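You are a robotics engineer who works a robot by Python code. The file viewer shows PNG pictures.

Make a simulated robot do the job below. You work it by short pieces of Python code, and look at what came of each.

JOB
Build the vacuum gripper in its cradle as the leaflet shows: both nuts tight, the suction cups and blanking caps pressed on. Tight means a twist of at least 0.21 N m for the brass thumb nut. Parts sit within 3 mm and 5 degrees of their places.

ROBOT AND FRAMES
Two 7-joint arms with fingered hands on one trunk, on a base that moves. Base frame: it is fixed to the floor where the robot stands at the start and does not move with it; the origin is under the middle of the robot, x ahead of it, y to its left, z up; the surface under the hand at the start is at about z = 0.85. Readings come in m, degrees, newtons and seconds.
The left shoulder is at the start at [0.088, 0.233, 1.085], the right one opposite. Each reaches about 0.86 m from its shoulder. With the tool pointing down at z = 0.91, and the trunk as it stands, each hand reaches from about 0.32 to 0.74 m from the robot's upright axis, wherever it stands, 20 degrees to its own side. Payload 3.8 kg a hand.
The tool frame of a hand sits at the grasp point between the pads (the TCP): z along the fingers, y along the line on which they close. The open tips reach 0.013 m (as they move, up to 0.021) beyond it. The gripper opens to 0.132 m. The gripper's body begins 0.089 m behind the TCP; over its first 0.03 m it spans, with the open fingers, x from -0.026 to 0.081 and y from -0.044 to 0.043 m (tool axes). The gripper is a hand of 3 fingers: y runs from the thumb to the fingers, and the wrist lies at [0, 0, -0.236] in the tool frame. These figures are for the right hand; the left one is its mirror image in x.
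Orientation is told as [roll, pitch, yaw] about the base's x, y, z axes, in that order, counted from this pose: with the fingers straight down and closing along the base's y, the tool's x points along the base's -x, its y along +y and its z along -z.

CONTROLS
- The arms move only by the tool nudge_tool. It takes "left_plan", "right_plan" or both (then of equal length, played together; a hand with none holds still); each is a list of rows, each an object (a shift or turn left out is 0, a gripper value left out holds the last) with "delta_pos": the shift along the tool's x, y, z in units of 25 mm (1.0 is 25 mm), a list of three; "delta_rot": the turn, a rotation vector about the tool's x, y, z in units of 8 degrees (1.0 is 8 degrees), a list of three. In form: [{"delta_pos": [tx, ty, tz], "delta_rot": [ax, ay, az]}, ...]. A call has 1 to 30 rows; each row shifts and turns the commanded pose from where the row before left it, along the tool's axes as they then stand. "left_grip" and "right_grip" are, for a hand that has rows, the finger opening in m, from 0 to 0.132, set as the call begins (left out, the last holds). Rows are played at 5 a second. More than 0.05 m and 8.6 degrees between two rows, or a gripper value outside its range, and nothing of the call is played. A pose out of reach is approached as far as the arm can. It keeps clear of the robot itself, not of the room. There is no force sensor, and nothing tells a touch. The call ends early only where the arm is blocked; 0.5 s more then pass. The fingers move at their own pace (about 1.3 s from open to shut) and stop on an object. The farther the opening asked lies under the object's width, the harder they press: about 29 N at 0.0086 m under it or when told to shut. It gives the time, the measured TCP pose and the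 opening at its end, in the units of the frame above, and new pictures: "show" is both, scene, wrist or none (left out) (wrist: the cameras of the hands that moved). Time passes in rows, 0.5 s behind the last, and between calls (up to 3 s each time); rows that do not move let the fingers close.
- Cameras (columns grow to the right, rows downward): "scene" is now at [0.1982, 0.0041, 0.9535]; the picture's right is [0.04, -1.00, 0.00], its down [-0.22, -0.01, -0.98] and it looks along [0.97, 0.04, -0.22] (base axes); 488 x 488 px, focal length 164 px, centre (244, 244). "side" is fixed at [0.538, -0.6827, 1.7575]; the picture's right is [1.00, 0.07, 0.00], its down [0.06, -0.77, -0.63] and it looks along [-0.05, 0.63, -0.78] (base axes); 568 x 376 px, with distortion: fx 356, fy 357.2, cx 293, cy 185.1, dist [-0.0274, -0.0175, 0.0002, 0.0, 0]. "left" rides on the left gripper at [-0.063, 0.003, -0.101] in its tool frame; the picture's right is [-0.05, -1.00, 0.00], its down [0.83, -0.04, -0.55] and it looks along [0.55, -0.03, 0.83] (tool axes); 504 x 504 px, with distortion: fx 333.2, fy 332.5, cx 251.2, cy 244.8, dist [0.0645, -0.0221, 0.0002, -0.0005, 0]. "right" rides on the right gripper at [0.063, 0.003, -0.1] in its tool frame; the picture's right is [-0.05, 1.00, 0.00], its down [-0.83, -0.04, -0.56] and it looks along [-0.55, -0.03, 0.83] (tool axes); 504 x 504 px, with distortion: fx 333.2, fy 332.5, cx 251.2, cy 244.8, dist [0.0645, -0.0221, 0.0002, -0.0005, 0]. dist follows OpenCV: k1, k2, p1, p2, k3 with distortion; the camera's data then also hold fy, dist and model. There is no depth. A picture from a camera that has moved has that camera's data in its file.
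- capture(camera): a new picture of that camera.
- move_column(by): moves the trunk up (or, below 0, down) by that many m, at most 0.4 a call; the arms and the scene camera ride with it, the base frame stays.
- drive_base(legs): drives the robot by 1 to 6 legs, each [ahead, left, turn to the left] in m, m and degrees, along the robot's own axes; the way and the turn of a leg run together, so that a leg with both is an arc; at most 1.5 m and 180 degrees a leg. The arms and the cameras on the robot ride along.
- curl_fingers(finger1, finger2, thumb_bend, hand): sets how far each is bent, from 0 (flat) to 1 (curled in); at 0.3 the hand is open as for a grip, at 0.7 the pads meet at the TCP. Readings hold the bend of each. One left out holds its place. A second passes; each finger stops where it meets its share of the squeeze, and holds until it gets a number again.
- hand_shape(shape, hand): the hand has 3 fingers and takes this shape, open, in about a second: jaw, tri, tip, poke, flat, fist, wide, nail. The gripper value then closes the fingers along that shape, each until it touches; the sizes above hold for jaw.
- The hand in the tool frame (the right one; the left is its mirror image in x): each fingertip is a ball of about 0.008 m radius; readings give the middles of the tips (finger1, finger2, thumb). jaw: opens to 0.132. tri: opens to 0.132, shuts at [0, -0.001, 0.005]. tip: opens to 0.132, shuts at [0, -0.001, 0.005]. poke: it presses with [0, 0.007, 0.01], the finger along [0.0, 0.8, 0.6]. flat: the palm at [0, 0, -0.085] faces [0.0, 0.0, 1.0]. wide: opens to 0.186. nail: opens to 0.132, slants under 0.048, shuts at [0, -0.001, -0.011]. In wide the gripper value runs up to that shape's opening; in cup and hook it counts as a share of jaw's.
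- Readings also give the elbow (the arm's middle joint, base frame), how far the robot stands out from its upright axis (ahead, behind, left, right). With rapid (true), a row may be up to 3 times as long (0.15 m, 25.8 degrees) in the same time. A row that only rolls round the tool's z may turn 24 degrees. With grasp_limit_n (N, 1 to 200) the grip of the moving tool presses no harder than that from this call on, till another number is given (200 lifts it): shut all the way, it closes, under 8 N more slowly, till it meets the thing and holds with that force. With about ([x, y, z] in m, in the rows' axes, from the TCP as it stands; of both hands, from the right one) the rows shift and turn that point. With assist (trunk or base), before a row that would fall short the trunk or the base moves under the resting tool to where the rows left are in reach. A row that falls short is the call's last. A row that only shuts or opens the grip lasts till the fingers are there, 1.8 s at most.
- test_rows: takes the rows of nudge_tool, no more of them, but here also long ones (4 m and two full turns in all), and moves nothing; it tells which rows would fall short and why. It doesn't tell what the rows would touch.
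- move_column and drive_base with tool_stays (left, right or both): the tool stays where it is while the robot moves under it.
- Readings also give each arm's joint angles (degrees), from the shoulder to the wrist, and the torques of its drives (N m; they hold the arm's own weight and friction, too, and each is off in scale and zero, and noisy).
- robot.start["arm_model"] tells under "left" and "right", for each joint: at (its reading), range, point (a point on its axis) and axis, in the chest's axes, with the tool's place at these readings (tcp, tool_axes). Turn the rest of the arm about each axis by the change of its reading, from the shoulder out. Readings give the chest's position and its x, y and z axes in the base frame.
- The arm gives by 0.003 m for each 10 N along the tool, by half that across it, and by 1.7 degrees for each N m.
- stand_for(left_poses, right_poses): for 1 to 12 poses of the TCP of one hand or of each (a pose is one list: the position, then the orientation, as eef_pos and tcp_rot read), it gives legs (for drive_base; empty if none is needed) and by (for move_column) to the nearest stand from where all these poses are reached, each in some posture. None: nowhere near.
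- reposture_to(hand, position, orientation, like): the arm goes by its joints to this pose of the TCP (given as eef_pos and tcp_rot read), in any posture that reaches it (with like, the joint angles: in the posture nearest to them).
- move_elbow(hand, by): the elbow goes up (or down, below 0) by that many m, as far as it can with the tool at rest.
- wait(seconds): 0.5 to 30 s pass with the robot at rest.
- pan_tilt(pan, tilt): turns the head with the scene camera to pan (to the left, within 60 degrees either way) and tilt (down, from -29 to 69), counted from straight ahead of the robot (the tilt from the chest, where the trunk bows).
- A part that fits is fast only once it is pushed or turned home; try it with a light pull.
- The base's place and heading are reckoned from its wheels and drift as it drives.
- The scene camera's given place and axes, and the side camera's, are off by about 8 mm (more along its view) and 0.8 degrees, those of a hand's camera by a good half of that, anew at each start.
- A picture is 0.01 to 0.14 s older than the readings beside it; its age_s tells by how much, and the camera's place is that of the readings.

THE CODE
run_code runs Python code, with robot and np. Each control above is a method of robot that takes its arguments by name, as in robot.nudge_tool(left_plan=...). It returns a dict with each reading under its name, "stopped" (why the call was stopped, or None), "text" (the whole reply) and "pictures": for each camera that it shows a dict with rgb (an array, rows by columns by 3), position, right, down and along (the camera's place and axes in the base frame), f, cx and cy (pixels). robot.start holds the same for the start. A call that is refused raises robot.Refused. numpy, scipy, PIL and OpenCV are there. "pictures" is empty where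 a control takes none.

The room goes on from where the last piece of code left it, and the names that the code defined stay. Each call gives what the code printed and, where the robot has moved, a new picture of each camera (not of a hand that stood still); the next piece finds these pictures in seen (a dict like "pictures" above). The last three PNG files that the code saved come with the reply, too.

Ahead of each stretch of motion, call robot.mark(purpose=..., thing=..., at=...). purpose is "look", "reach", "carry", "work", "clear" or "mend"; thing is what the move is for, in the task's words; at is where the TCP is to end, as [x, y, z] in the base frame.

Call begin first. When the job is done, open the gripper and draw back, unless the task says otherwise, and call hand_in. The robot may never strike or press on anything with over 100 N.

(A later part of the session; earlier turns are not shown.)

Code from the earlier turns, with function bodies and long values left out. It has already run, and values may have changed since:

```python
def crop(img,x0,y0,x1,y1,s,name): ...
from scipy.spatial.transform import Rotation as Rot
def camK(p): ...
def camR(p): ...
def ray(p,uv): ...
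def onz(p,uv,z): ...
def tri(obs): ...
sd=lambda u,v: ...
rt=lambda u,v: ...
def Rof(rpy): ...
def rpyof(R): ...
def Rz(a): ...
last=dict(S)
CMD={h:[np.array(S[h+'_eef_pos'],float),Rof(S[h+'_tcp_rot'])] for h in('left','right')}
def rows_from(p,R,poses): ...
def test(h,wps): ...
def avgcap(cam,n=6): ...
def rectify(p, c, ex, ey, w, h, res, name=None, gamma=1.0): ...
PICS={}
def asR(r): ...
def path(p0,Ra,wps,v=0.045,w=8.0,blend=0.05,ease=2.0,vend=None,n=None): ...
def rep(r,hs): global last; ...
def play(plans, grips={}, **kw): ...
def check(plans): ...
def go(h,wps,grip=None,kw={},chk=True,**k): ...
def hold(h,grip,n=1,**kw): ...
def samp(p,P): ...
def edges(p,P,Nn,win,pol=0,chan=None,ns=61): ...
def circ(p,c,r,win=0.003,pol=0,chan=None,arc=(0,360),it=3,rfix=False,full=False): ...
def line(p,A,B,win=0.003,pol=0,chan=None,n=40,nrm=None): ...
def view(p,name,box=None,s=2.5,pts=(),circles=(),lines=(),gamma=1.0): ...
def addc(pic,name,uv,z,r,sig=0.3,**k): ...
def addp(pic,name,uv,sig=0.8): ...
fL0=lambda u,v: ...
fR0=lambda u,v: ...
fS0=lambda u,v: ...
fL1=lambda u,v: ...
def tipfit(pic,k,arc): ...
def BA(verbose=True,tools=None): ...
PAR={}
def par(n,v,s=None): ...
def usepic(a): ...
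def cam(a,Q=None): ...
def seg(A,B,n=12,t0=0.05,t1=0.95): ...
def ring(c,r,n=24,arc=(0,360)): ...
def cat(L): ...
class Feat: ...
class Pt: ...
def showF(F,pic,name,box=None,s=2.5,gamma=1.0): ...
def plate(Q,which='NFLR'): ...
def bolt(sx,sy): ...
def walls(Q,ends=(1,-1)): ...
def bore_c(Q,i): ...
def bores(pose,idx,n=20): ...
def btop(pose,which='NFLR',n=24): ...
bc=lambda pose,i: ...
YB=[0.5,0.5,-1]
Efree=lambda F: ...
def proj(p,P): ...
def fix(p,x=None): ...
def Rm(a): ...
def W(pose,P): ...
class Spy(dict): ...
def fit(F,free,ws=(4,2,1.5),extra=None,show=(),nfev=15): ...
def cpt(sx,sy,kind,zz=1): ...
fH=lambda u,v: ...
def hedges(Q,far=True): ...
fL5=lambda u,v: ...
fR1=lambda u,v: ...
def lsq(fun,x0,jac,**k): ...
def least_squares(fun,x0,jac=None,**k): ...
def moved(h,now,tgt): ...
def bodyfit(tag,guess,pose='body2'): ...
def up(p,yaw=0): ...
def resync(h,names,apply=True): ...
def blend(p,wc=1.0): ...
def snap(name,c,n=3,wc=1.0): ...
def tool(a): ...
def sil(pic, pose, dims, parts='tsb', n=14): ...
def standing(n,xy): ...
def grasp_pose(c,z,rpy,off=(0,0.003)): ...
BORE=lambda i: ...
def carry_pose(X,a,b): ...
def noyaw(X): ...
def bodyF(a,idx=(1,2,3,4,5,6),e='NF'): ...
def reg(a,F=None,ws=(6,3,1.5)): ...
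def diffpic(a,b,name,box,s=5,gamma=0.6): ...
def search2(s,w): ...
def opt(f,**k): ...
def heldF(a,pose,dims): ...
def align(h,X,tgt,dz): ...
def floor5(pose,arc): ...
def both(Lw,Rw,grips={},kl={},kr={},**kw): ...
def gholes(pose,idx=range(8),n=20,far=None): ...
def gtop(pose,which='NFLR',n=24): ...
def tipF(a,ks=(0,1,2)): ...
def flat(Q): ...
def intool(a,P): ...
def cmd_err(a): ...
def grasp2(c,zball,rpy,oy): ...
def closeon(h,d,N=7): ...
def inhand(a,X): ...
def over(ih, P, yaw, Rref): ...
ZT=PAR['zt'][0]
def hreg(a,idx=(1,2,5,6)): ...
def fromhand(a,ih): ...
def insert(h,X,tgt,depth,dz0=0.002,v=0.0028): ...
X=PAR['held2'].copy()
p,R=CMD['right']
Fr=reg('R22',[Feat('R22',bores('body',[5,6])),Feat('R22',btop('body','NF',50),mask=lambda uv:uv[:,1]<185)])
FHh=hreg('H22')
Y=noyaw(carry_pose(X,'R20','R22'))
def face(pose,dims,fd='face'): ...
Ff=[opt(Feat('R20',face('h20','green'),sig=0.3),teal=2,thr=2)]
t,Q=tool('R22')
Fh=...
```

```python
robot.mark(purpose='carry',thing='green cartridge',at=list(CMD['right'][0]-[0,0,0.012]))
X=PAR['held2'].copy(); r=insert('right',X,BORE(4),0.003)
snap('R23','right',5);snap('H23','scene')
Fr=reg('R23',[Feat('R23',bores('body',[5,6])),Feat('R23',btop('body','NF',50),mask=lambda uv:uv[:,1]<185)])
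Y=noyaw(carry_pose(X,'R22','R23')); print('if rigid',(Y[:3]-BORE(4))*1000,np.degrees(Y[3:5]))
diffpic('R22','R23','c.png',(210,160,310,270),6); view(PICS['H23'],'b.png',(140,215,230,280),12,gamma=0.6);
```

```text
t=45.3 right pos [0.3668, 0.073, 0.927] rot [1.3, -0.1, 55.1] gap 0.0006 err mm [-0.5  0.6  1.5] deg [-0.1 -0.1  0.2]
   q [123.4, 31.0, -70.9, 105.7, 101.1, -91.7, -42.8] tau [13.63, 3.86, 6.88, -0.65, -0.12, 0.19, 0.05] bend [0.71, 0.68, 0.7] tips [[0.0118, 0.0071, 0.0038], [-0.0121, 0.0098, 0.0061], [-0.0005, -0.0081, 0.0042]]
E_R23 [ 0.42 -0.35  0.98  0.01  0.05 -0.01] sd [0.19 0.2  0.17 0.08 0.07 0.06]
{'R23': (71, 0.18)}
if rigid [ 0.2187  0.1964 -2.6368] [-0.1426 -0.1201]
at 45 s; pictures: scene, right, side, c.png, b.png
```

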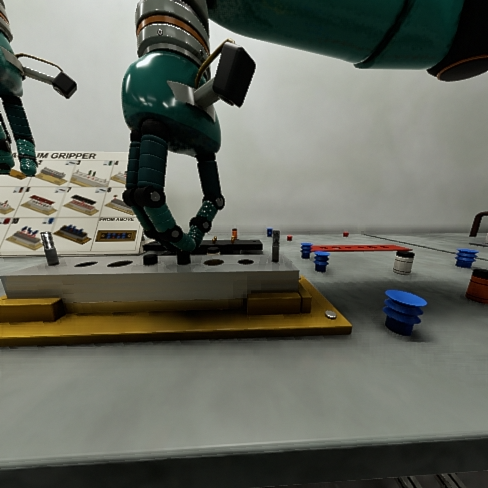

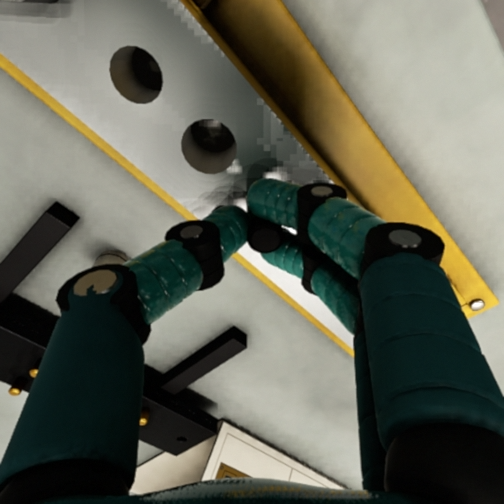

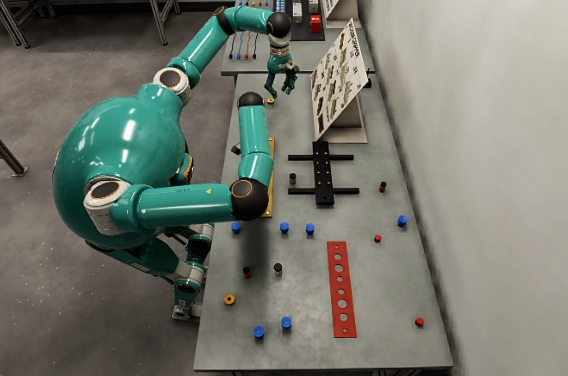

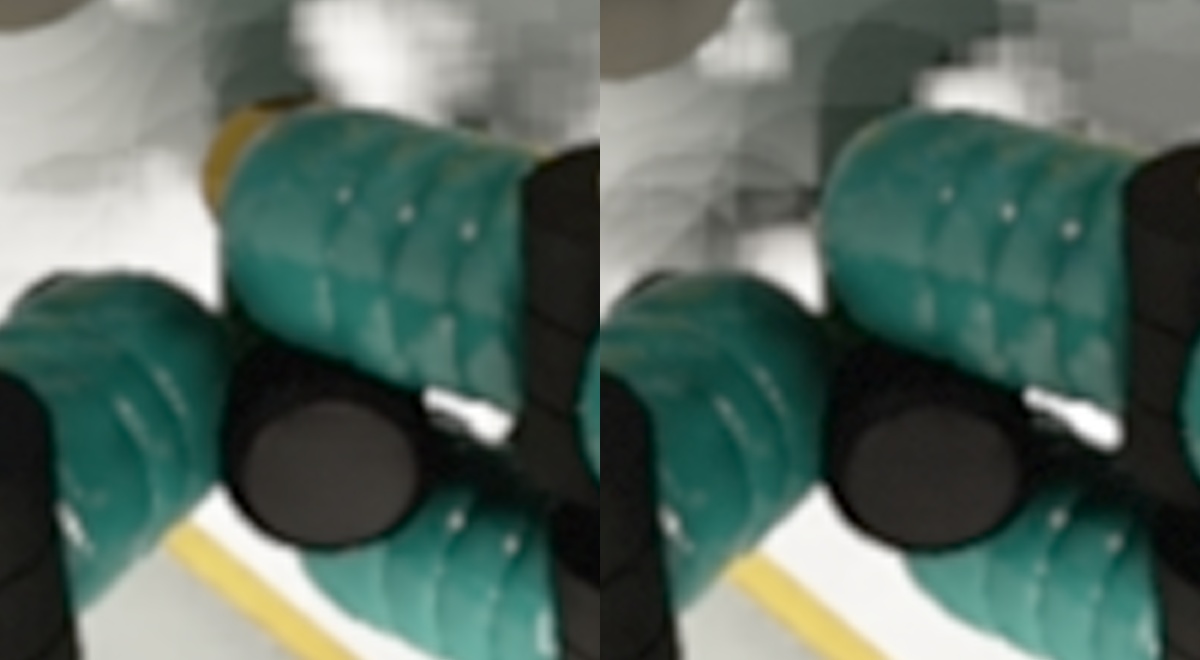

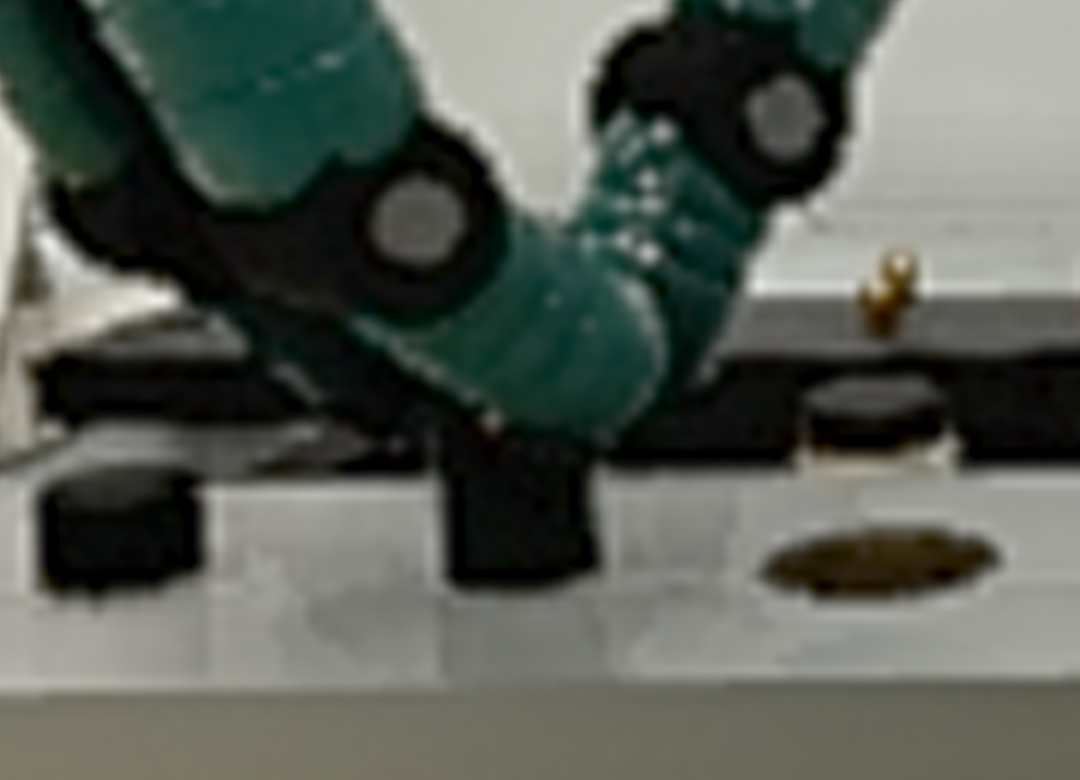

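```python
p,R=CMD['right']
r=go('right',[(p+[0,0,-0.006],None)],v=0.004,ease=1)
robot.mark(purpose='clear',thing='green cartridge',at=list(p+[0,0,0.03]))
r=hold('right',0.042,grasp_limit_n=200)
snap('R24','right',3);snap('H24','scene')
gy=PAR['lm_gy2']; print(gy)
g,R=grasp2(gy,ZT+0.025,[0,0,55],0.003)
robot.mark(purpose='reach',thing='grey cartridge',at=list(g))
r=go('right',[(CMD['right'][0]+[0,0,0.04],None),(g+[-0.01,0,0.07],R),(g+[0,0,0.035],R)],v=0.035,vend=0.012,blend=0.03)
snap('R25','right',4);snap('H25','scene')
view(PICS['R25'],'a.png',(180,100,330,260),6); view(PICS['H25'],'b.png',(110,215,260,280),8,gamma=0.7);view(PICS['R24'],'c.png',(150,100,400,300),4);
```

```text
t=46.1 right pos [0.3678, 0.0721, 0.9198] rot [1.3, -0.1, 55.1] gap 0.0006 err mm [ 0.5 -0.3  0.3] deg [-0.1 -0.1  0.2]
   q [122.9, 30.9, -71.3, 105.9, 100.4, -91.3, -42.7] tau [13.42, 3.84, 6.46, -0.55, -0.23, 0.25, 0.01] bend [0.71, 0.68, 0.7] tips [[0.0118, 0.0071, 0.0038], [-0.0121, 0.0098, 0.0061], [-0.0005, -0.0081, 0.0042]]
t=47.1 right pos [0.3678, 0.0722, 0.9197] rot [1.3, -0.1, 55.1] gap 0.0417 err mm [ 0.5 -0.2  0.2] deg [-0.1 -0.1  0.2]
   q [122.8, 30.9, -71.3, 106.0, 100.4, -91.3, -42.7] tau [13.83, 4.21, 6.59, -0.7, -0.07, 0.05, -0.01] bend [0.57, 0.57, 0.58] tips [[0.0121, 0.0288, 0.0053], [-0.0118, 0.0293, 0.0053], [0.0, -0.0304, 0.0037]]
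[0.4817 0.0707 0.8862]
t=49.2 right pos [0.4841, 0.0699, 0.9195] rot [0.0, -0.1, 55.1] gap 0.0419 err mm [-0.   0.9  0.6] deg [ 0.1 -0.1  0.1]
   q [124.4, 29.8, -74.1, 82.9, 98.9, -93.2, -64.3] tau [15.26, 4.62, 6.67, -0.3, -0.12, 0.12, 0.05] bend [0.57, 0.57, 0.58] tips [[0.0121, 0.0288, 0.0053], [-0.0118, 0.0293, 0.0053], [0.0, -0.0304, 0.0037]]
at 49 s; pictures: scene, right, side, a.png, b.png, c.png
```

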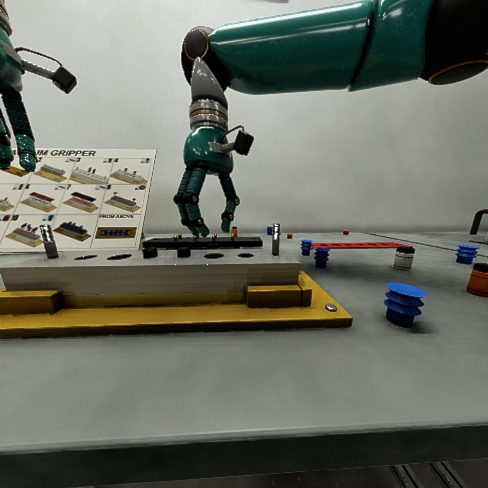

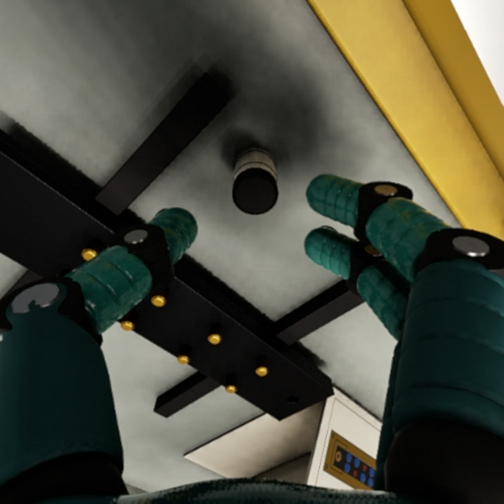

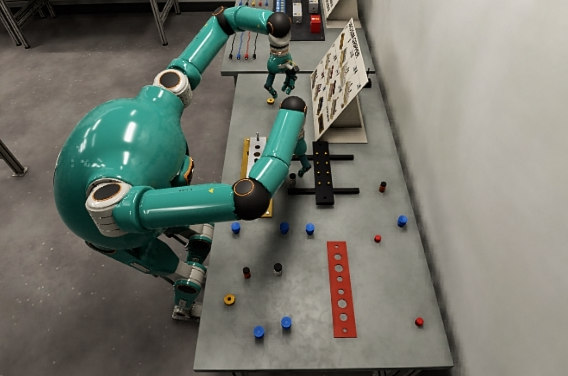

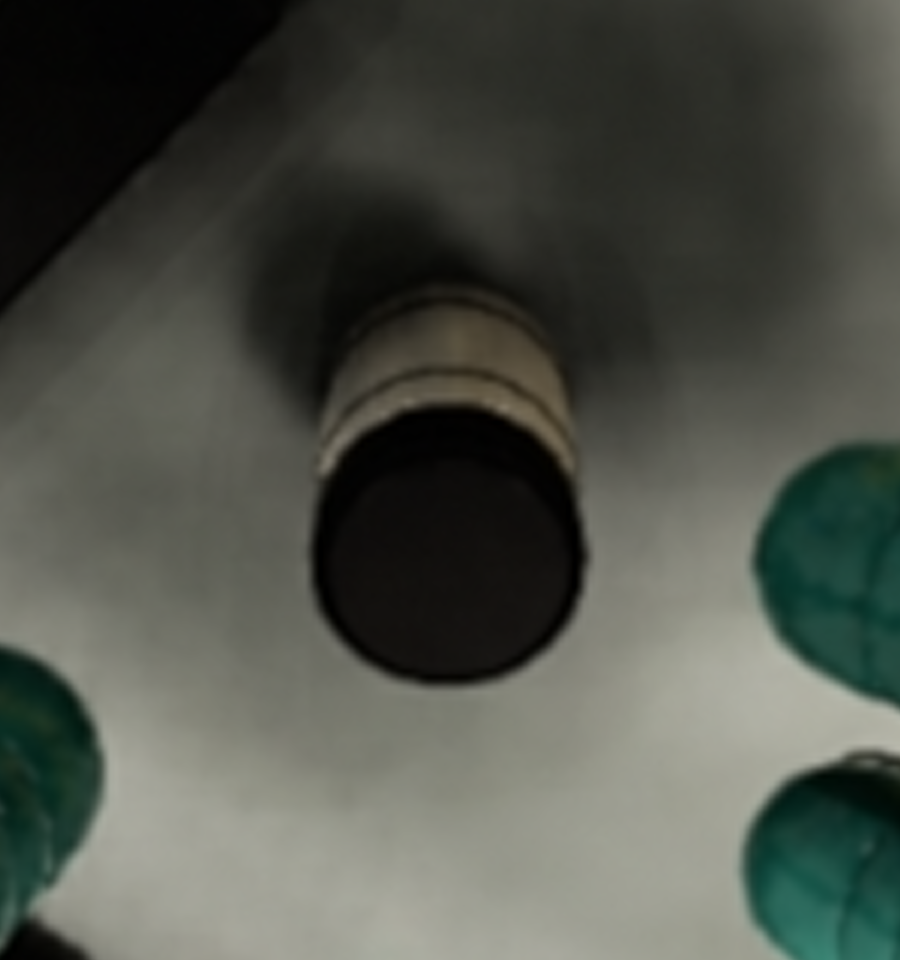

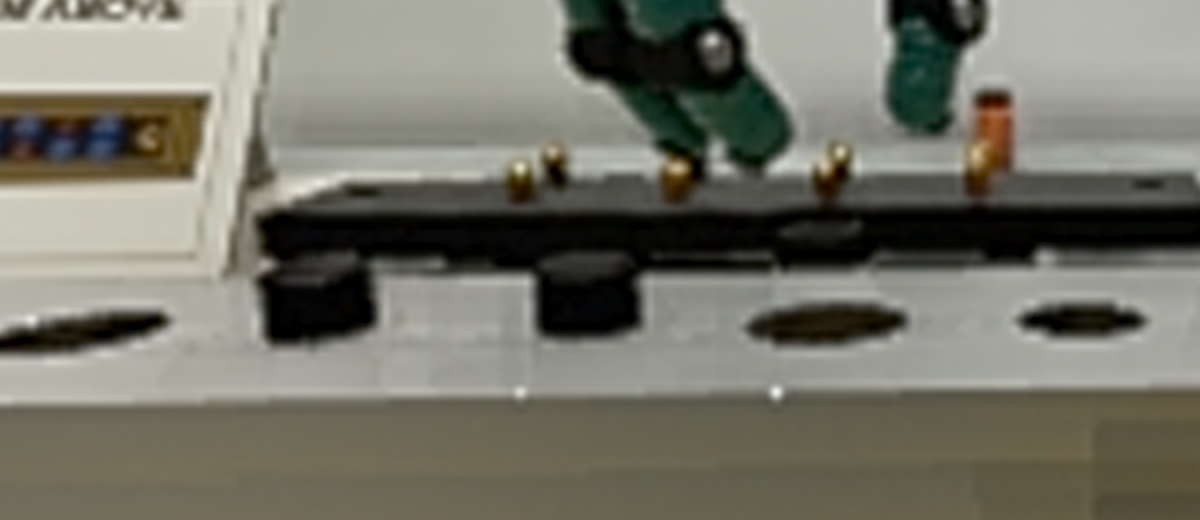

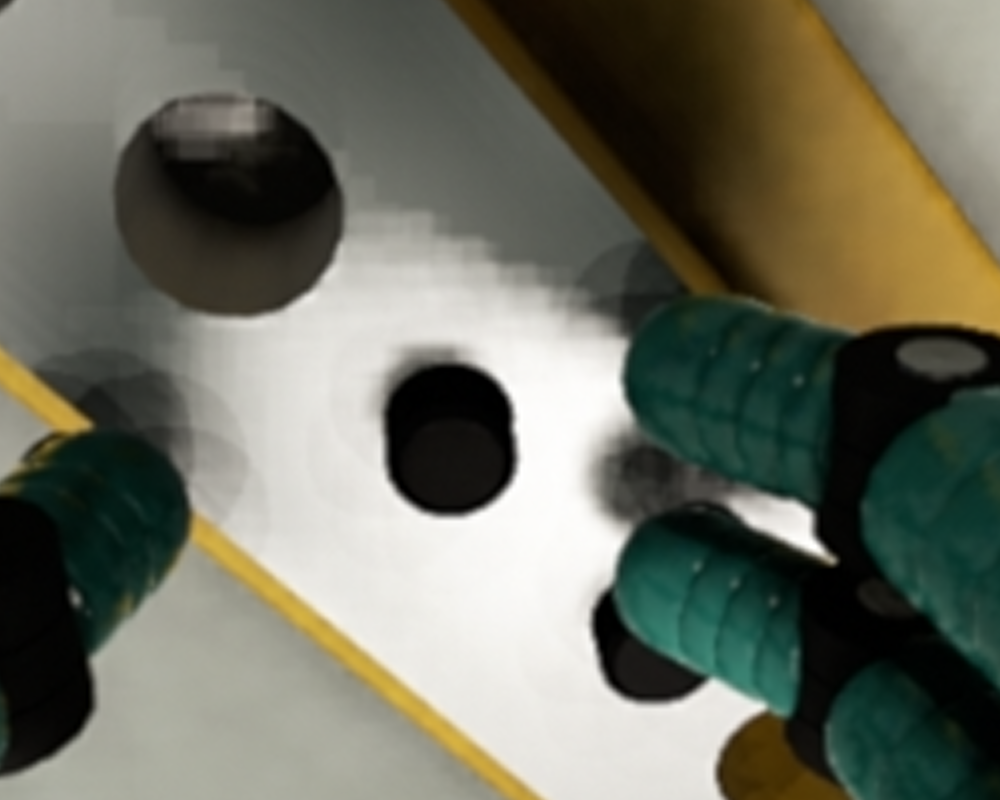

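```python
par('grey',[0.0107,0.034,0.0105,0.028],[.001,.0005,.001,.001])
standing('gy2',onz(cam('R25'),(180+448/6,100+565/6),ZT+0.034))
F=[Feat('R25',sil('R25','gy2','grey','tsbk',20))]; fit(F,['gy2','grey'],ws=(3,2,1.5),show=True)
F25=F; showF(F,'R25','b.png',(200,130,310,230),8,gamma=0.7)
def descend(h,hov,name,dims,zball,oy,rpy,tag,parts='tsbk',grip=None):
    g,R=grasp2(PAR[name],zball,rpy,oy); g-=cmd_err(hov)*0.7
    r=go(h,[(g+[0,0,0.02],R),(g,R)],grip=grip,v=0.02,vend=0.006,blend=0.015)
    snap(tag,h,4); F=[Feat(tag,sil(tag,name,dims,parts,20))]; fit(F,['E_'+tag],ws=(5,3,1.5),show=True)
    d=intool(tag,[PAR[name][0],PAR[name][1],zball]); print('grip point in tool',d*1000)
    showF(F,tag,'a.png',(150,130,370,310),4.5,gamma=0.7); return d
d=descend('right','R25','gy2','grey',ZT+0.025,0.003,[0,0,55],'R26')
```

```text
gy2 [482.43  69.19 854.27  -0.    -0.     0.  ] sd [0.11 0.13 0.3  0.   0.   0.  ]
grey [10.56 34.72 10.57 28.65] sd [0.08 0.32 0.09 0.44]
{'R25': (83, 0.13)}
t=50.5 right pos [0.484, 0.0681, 0.8831] rot [0.0, -0.1, 55.1] gap 0.0419 err mm [-0.9  0.8 -0.4] deg [ 0.1 -0.1  0.1]
   q [120.9, 29.5, -75.5, 84.4, 95.8, -90.6, -63.9] tau [15.6, 4.32, 6.56, -0.28, -0.08, 0.1, 0.0] bend [0.57, 0.57, 0.58] tips [[0.0121, 0.0288, 0.0053], [-0.0118, 0.0293, 0.0053], [0.0, -0.0304, 0.0037]]
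E_R26 [-0.6  -0.07 -0.32  0.11  0.01  0.03] sd [0.18 0.18 0.25 0.07 0.07 0.08]
{'R26': (82, 0.23)}
grip point in tool [-0.2349  3.2098  4.7107]
at 51 s; pictures: scene, right, side, b.png, a.png
```

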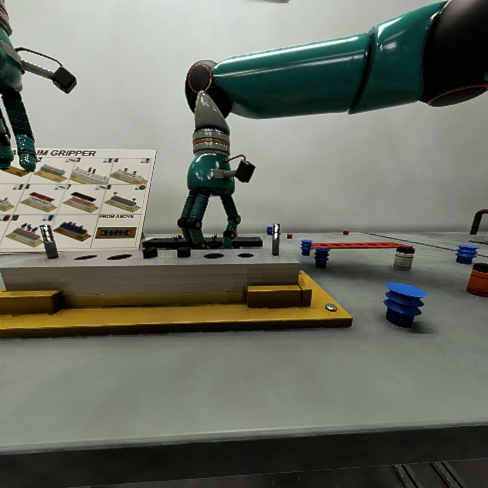

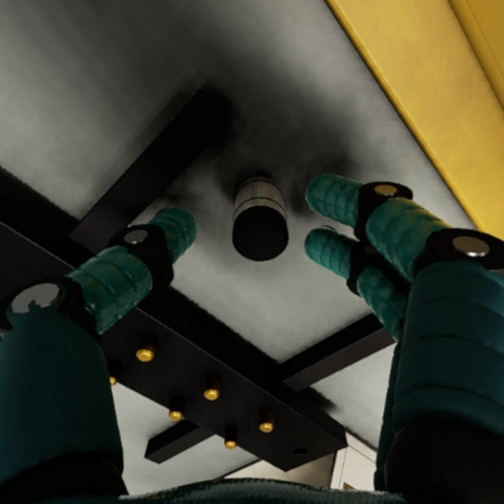

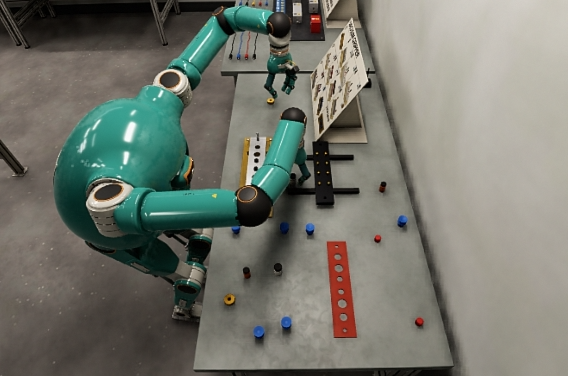

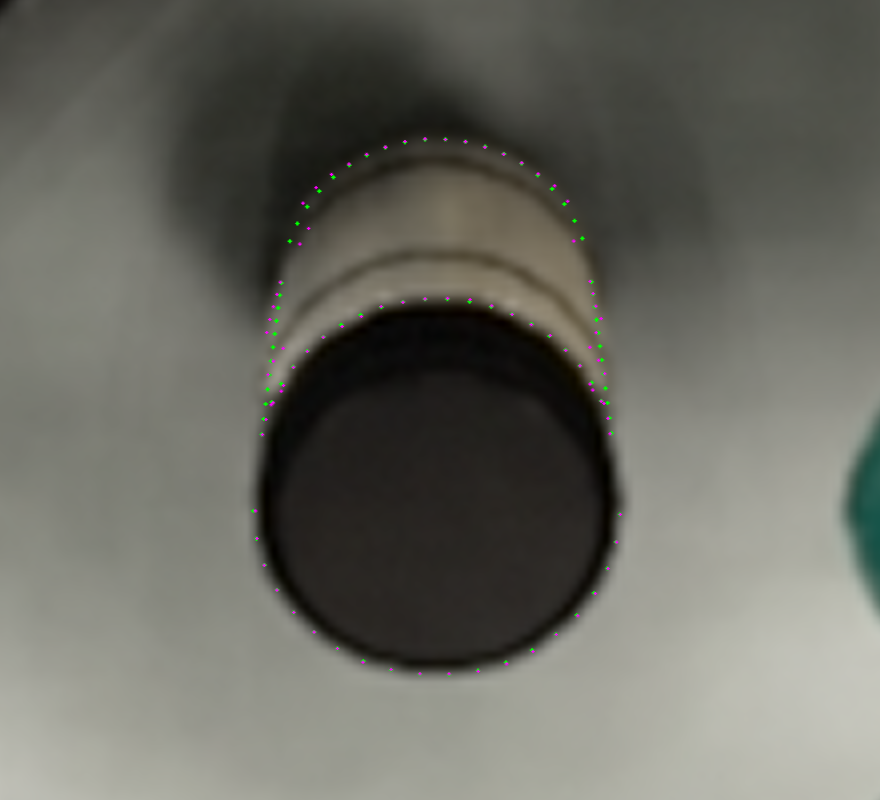

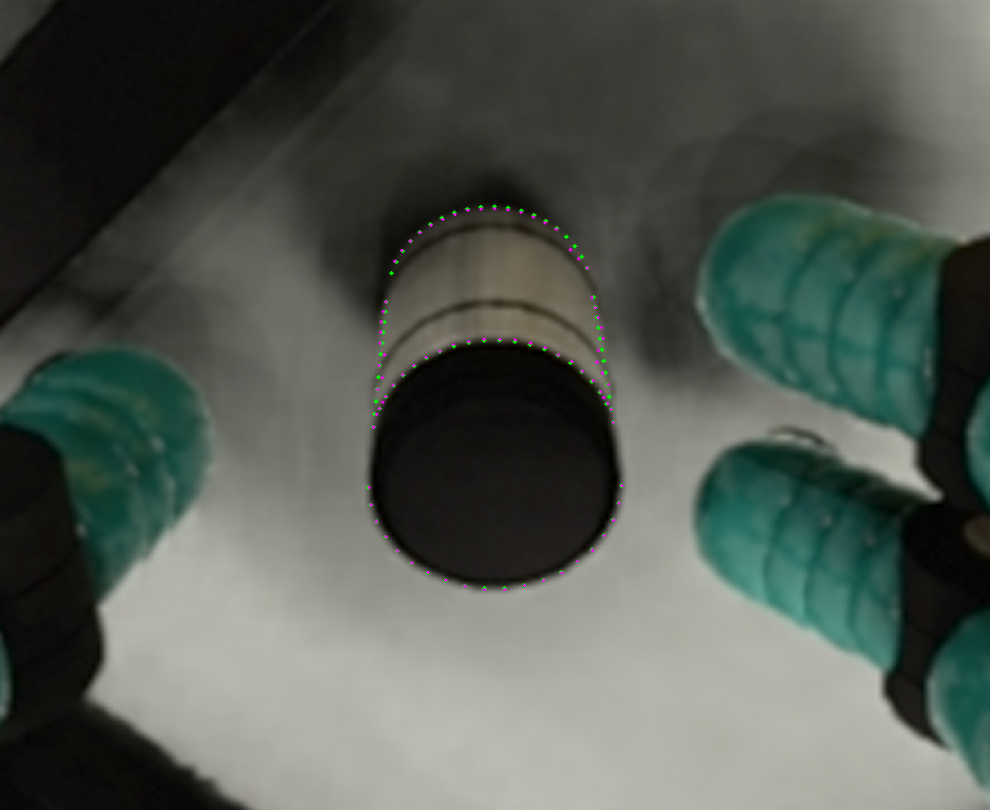

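```python
def gripfit(h,prev,tag,name,dims,N=10,F=None):
    r=hold(h,0.0,grasp_limit_n=N); snap(tag,h,5)
    # the arm has not moved: keep the earlier camera pose
    for k in('position','_R','right','down','along'): PICS[tag][k]=PICS[prev][k]
    PAR['E_'+tag]=PAR['E_'+prev].copy()
    par('held',PAR[name],[.003,.003,.0004,.04,.04,1e-5]); Fh=(F or heldF)(tag,'held',dims); fit(Fh,['held'],ws=(4,2.5,1.5),show=True)
    showF(Fh,tag,'a.png',(195,150,325,285),7,gamma=0.6); ih=inhand(tag,PAR['held']); print('in hand',ih); return ih
def hoverfit(h,tag,ih,dims,tgt,Fr,hmask=None,F=None,hF=True):
    snap(tag,h,8); H='H'+tag[1:]; snap(H,'scene',4); Fr=reg(tag,Fr(tag)); FHh=hreg(H,())if False else reg(H,[Feat(H,lambda Q:hedges(Q,False)),Feat(H,btop('body','N'))],ws=(2.5,1.5))
    par('held2',fromhand(tag,ih),[.0015,.0015,.0007,.04,.04,1e-5]); print('if rigid',(PAR['held2'][:3]-tgt)*1000)
    Fh=(F or heldF)(tag,'held2',dims); fit(Fh,['held2'],ws=(3,2,1.5)); print('hand cam only',(PAR['held2'][:3]-tgt)*1000,np.degrees(PAR['held2'][3:5]))
    if hF:
        v0=proj(cam(H),tgt)
        Fh=Fh+[Feat(H,sil(H,'held2',dims,'s',36),sig=0.7,mask=hmask or (lambda uv:uv[:,1]>v0[1]-13))]; fit(Fh,['held2'],ws=(1.5,1.2),show=True)
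    print('bottom - target mm',(PAR['held2'][:3]-tgt)*1000,np.degrees(PAR['held2'][3:5]))
    u=proj(cam(H),tgt).astype(int)
    showF(Fh+Fr,tag,'a.png',(185,130,335,290),7,gamma=0.6); showF(FHh+Fh,H,'b.png',(u[0]-45,u[1]-45,u[0]+45,u[1]+20),11,gamma=0.6)
    return PAR['held2'].copy()
def bF(idx,vmax=185): return lambda a:[Feat(a,bores('body',idx)),Feat(a,btop('body','NF',50),mask=lambda uv:uv[:,1]<vmax)]
ih=gripfit('right','R26','R27','gy2','grey')
tg,Rt=over(ih,BORE(2)+[0,0,0.004],55,CMD['right'][1]); p,R=CMD['right']
assert 0.008<last['right_finger_gap']<0.025
robot.mark(purpose='carry',thing='grey cartridge',at=list(tg-[0,0,0.014]))
r=go('right',[(p+[0,0,0.078],None),(tg+[0,0,0.028],Rt),(tg,Rt)],v=0.035,vend=0.008,blend=0.025)
X=hoverfit('right','R28',ih,'grey',BORE(2),bF([5,6]))
```

```text
t=52.2 right pos [0.484, 0.0681, 0.8832] rot [0.0, -0.1, 55.1] gap 0.0136 err mm [-0.9  0.8 -0.3] deg [ 0.1 -0.1  0.1]
   q [120.9, 29.5, -75.5, 84.4, 95.9, -90.6, -63.9] tau [15.44, 4.5, 6.69, -0.49, -0.09, 0.06, -0.02] bend [0.67, 0.65, 0.66] tips [[0.0119, 0.0135, 0.0054], [-0.0124, 0.016, 0.0049], [-0.0005, -0.015, 0.0045]]
held [483.07  69.26 854.62   1.57  -0.24  -0.  ] sd [0.14 0.12 0.23 0.21 0.25 0.  ]
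{'R27': (72, 0.22)}
in hand (array([-0.0007,  0.0027,  0.0293]), array([ 0.0263, -0.0118, -0.9996]))
t=54.7 right pos [0.3584, 0.1422, 0.9336] rot [-0.6, 1.6, 54.9] gap 0.0119 err mm [-0.5  0.4 -0.2] deg [-0.   0.1 -0.1]
   q [130.2, 18.2, -72.7, 91.1, 102.9, -93.2, -43.4] tau [13.51, 5.05, 6.77, -0.72, -0.08, 0.05, -0.03] bend [0.67, 0.65, 0.67] tips [[0.0119, 0.0128, 0.0044], [-0.0124, 0.016, 0.0049], [-0.0005, -0.015, 0.0045]]
E_R28 [ 0.45  0.12  0.61 -0.03  0.03  0.04] sd [0.21 0.24 0.2  0.08 0.07 0.06]
{'R28': (42, 0.06)}
E_H28 [ 0.03 -0.04  0.03 -0.01 -0.03 -0.  ] sd [0.26 0.22 0.23 0.08 0.06 0.04]
{'H28': (100, 0.24)}
if rigid [-0.3893  0.6241  3.8896]
{'R28': (71, 0.11)}
hand cam only [ 0.0343 -0.7354  4.0091] [-2.1669 -0.4011]
held2 [356.94 142.31 904.48  -2.21  -0.5    0.  ] sd [0.12 0.1  0.25 0.18 0.22 0.  ]
{'R28': (70, 0.13), 'H28': (13, 0.31)}
bottom - target mm [ 0.0734 -0.7754  4.0458] [-2.2113 -0.499 ]
at 55 s; pictures: scene, right, side, a.png, b.png
```

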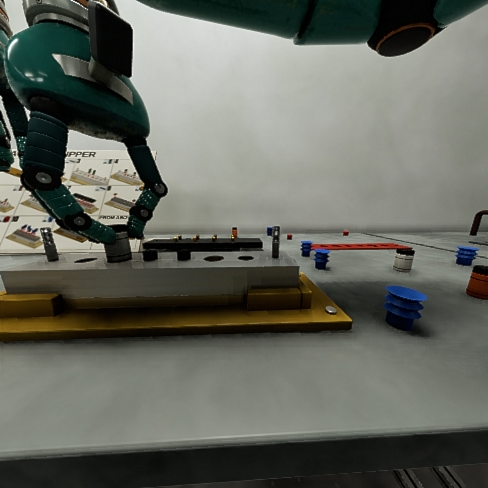

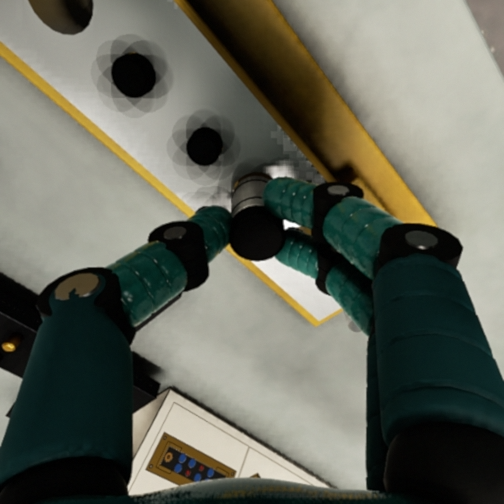

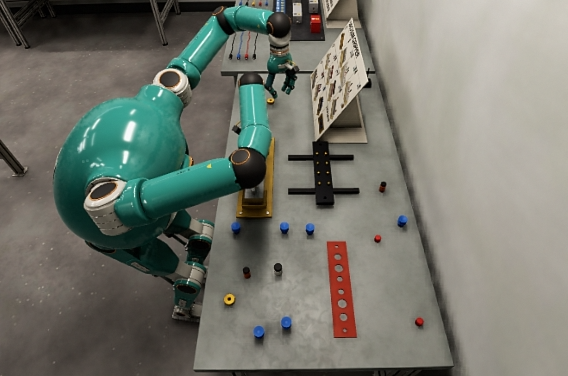

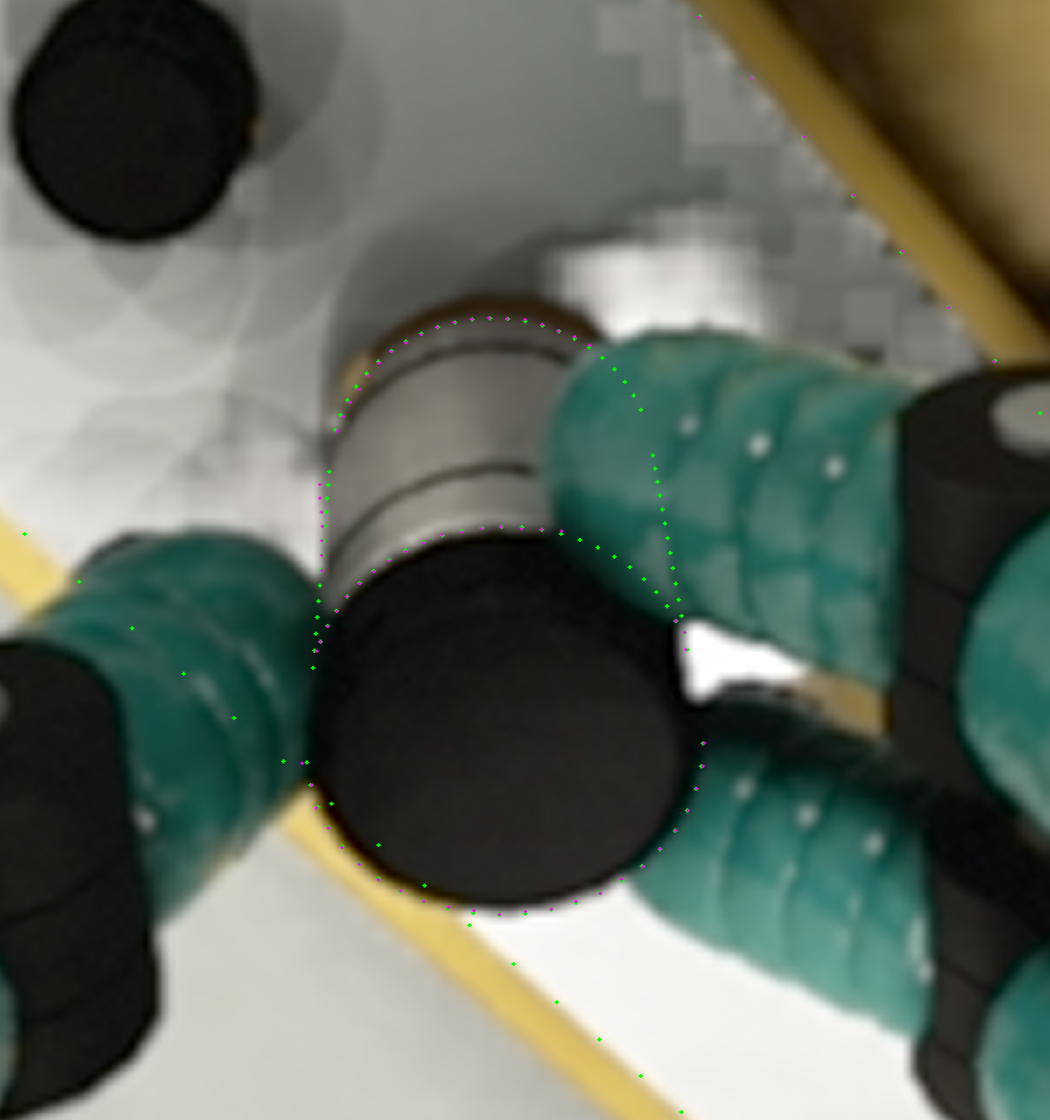

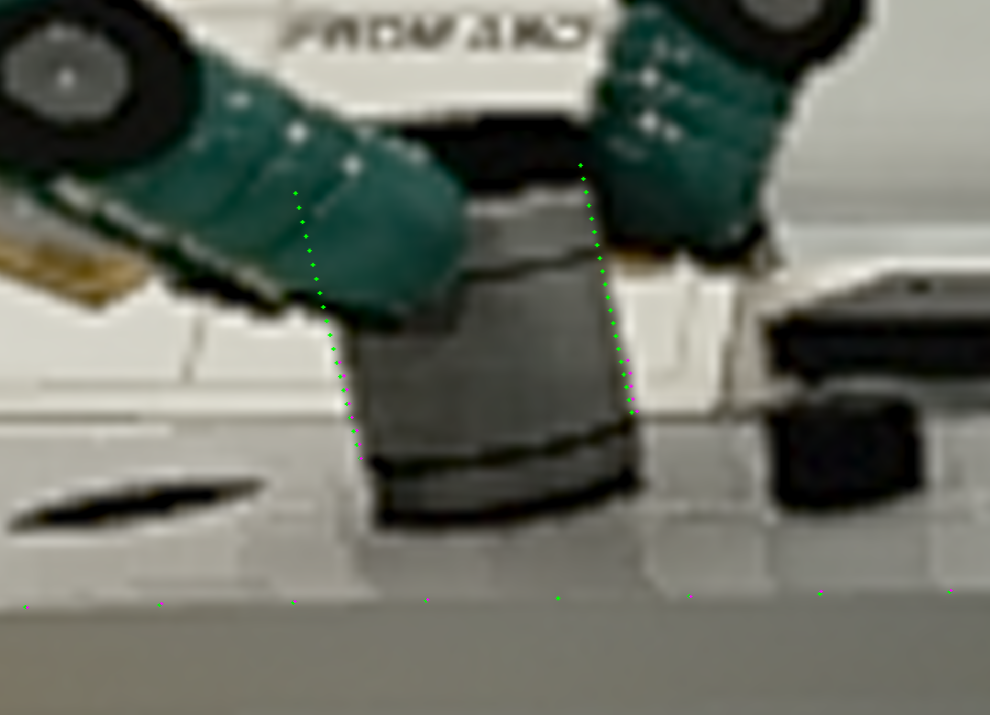

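```python
def rimF(a,i,span=(-65,20)):
    C=cam(a)['position']; b=BORE(i); a0=np.degrees(np.arctan2(C[1]-b[1],C[0]-b[0])-PAR['body'][5])
    return Feat(a,lambda Q:tuple(W(Q['body'],x) for x in ring(*bore_c(Q,i),24,(a0-60,a0+60))))
def rereg(a,Fr,X,ws=(2,1.2)):
    old=cam(a); reg(a,Fr,ws=ws); new=cam(a); D=new['_R']@old['_R'].T
    return noyaw(np.r_[new['position']+D@(X[:3]-old['position']),Rot.from_matrix(D@Rm(X[3:])).as_euler('xyz')])
Fr=bF([5,6])('R28')+[rimF('R28',2),Feat('R28',btop('body','L')),Feat('R28',lambda Q:plate(Q,'N'),chan=YB)]
X=rereg('R28',Fr,X); print((X[:3]-BORE(2))*1000)
showF(Fr,'R28','a.png',(0,0,420,340),3,gamma=0.7)
def entered(h,prev,tag,X,tgt,Fr):
    snap(tag,h,4); snap('H'+tag[1:],'scene',2); reg(tag,Fr(tag)); Y=noyaw(carry_pose(X,prev,tag)); print('if rigid',(Y[:3]-tgt)*1000,np.degrees(Y[3:5]))
    diffpic(prev,tag,'c.png',(200,155,320,280),5); u=proj(cam('H'+tag[1:]),tgt).astype(int); view(PICS['H'+tag[1:]],'b.png',(u[0]-45,u[1]-45,u[0]+45,u[1]+20),10,gamma=0.6); return Y
r=insert('right',X,BORE(2),0.003)
Y=entered('right','R28','R29',X,BORE(2),bF([5,6]))
```

```text
E_R28 [ 0.64  0.24  0.54 -0.05 -0.03  0.08] sd [0.18 0.18 0.13 0.07 0.06 0.04]
{'R28': (78, 0.12)}
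[ 0.1026 -0.6675  4.1865]
t=56.2 right pos [0.3581, 0.1414, 0.9261] rot [0.5, 0.0, 55.1] gap 0.012 err mm [-0.9  0.1 -0.4] deg [-0.3 -0.4  0.1]
   q [128.7, 19.5, -72.5, 93.5, 101.5, -91.2, -42.6] tau [13.22, 4.67, 6.58, -1.08, -0.19, 0.21, -0.03] bend [0.67, 0.65, 0.67] tips [[0.0119, 0.0128, 0.0044], [-0.0124, 0.016, 0.0049], [-0.0005, -0.015, 0.0045]]
E_R29 [ 0.71 -0.42  0.29  0.    0.02  0.09] sd [0.2  0.23 0.19 0.08 0.07 0.06]
{'R29': (39, 0.06)}
if rigid [-0.5765 -0.6413 -3.1005] [-0.2008 -0.3155]
at 56 s; pictures: scene, right, side, a.png, c.png, b.png
```

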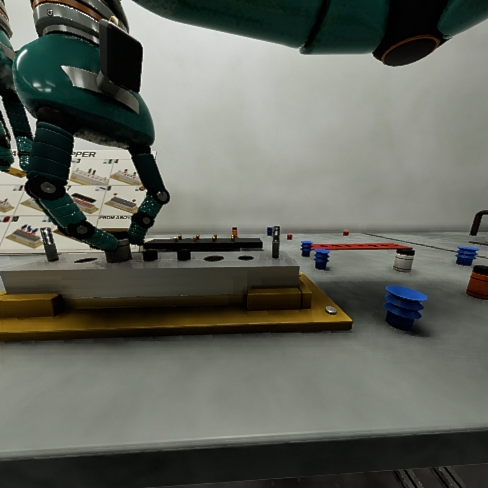

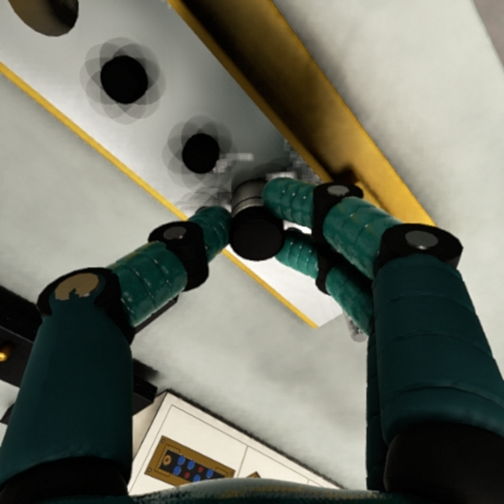

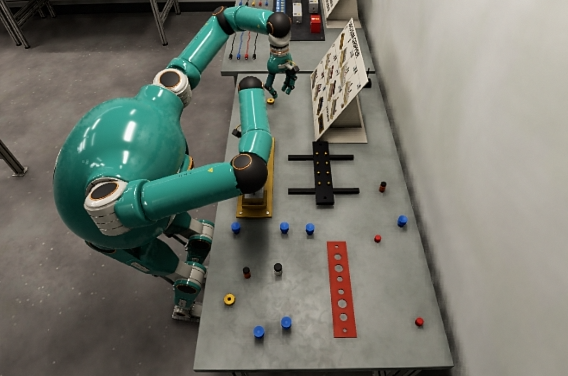

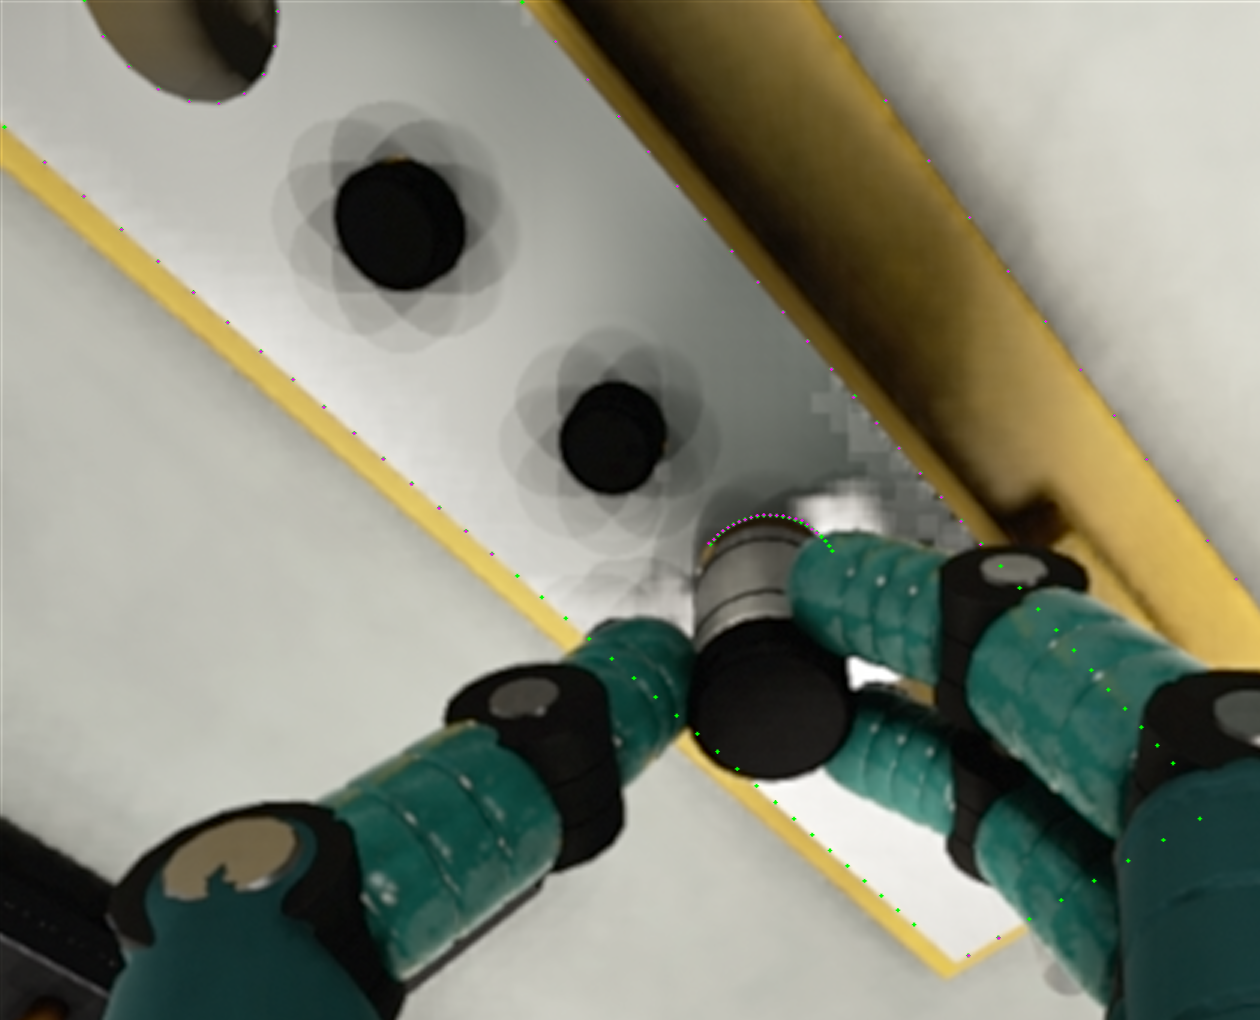

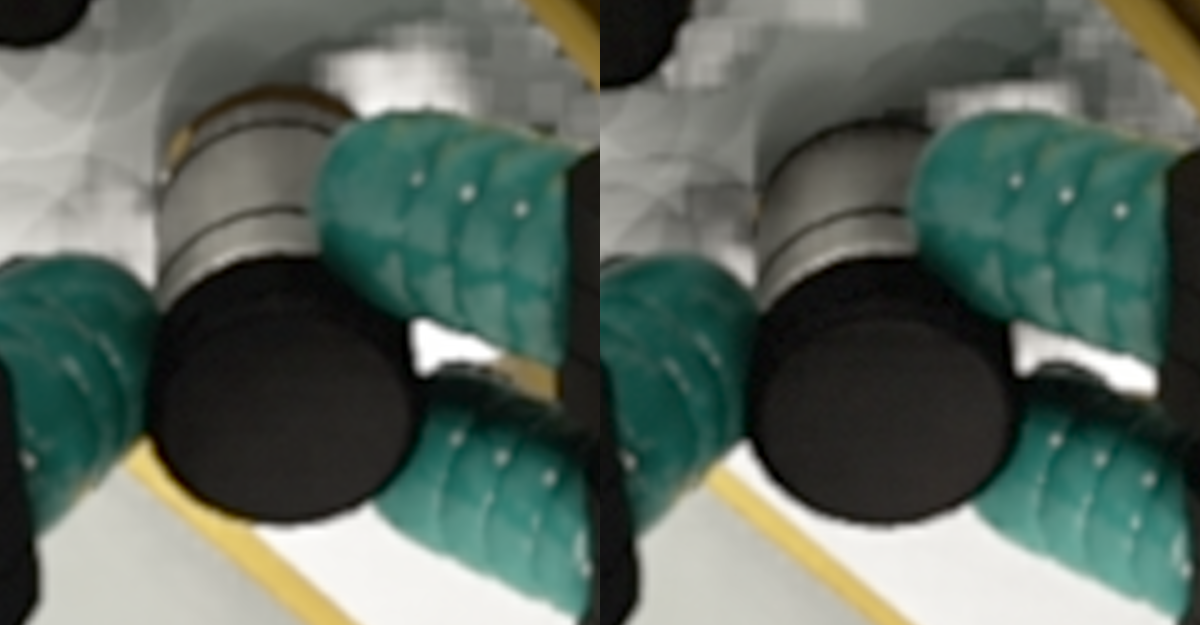

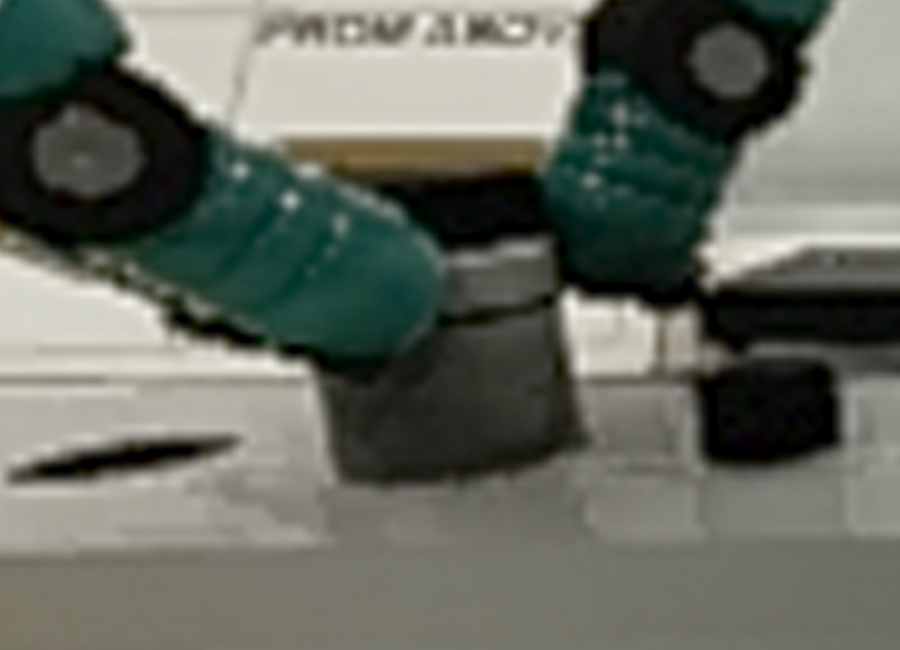

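```python
def finish(h,dz,grip,thing,dxy=(0,0)):
    p,R=CMD[h]; go(h,[(p+[dxy[0],dxy[1],-dz],None)],v=0.004,ease=1,chk=False)
    robot.mark(purpose='clear',thing=thing,at=list(p+[0,0,0.03])); return hold(h,grip,grasp_limit_n=200)
finish('right',0.006,0.042,'grey cartridge',(0.0002,0.0002))
g,R=grasp2(PAR['lm_gy1'],ZT+0.025,[0,0,55],0.003)
robot.mark(purpose='reach',thing='grey cartridge',at=list(g))
r=go('right',[(CMD['right'][0]+[0,0,0.055],None),(g+[0,0.01,0.085],R),(g+[0,0,0.035],R)],v=0.045,vend=0.012,blend=0.04)
snap('R30','right',4);snap('H30','scene')
def findcyl(a,name,dims,guess,parts='tsbk',box=None):
    standing(name,guess); F=[Feat(a,sil(a,name,dims,parts,20))]; fit(F,[name],ws=(7,4,2,1.5),show=True)
    u=proj(cam(a),PAR[name][:3]+[0,0,0.015]).astype(int); showF(F,a,'b.png',(u[0]-60,u[1]-55,u[0]+60,u[1]+55),7,gamma=0.7); return F
F30=findcyl('R30','gy1','grey',PAR['lm_gy1']); print(PAR['lm_gy1'])
view(PICS['H30'],'c.png',(60,215,300,280),5,gamma=0.7);
```

```text
t=57.2 right pos [0.3576, 0.1413, 0.921] rot [0.5, 0.0, 55.1] gap 0.0122 err mm [-1.6 -0.2  0.5] deg [-0.3 -0.4  0.1]
   q [128.2, 19.3, -72.9, 93.6, 101.0, -90.8, -42.5] tau [13.5, 4.38, 6.81, -0.96, -0.2, 0.35, 0.01] bend [0.67, 0.65, 0.67] tips [[0.0119, 0.0128, 0.0044], [-0.0124, 0.016, 0.0049], [-0.0005, -0.015, 0.0045]]
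t=58.4 right pos [0.3575, 0.1416, 0.9209] rot [0.5, 0.0, 55.1] gap 0.0422 err mm [-1.7  0.1  0.4] deg [-0.3 -0.4  0.1]
   q [128.1, 19.3, -72.9, 93.6, 100.9, -90.8, -42.5] tau [13.62, 5.2, 6.93, -0.65, -0.07, 0.04, -0.04] bend [0.58, 0.57, 0.57] tips [[0.0114, 0.0281, 0.005], [-0.0121, 0.0282, 0.0049], [0.0003, -0.0305, 0.004]]
t=61.8 right pos [0.4687, -0.2544, 0.9191] rot [0.1, -0.1, 55.0] gap 0.0423 err mm [0.  1.1 0.2] deg [0.1 0.  0. ]
   q [103.0, 81.8, -62.4, 113.5, 100.4, -94.1, -88.0] tau [10.65, 5.61, 6.71, -0.96, -0.05, 0.0, -0.08] bend [0.57, 0.57, 0.57] tips [[0.0122, 0.0293, 0.0053], [-0.0121, 0.0282, 0.0049], [0.0003, -0.0305, 0.004]]
gy1 [ 467.18 -255.3   854.59   -0.     -0.     -0.  ] sd [0.07 0.09 0.24 0.   0.   0.  ]
{'R30': (83, 0.15)}
[ 0.4662 -0.2538  0.8862]
at 62 s; pictures: scene, right, side, b.png, c.png
```

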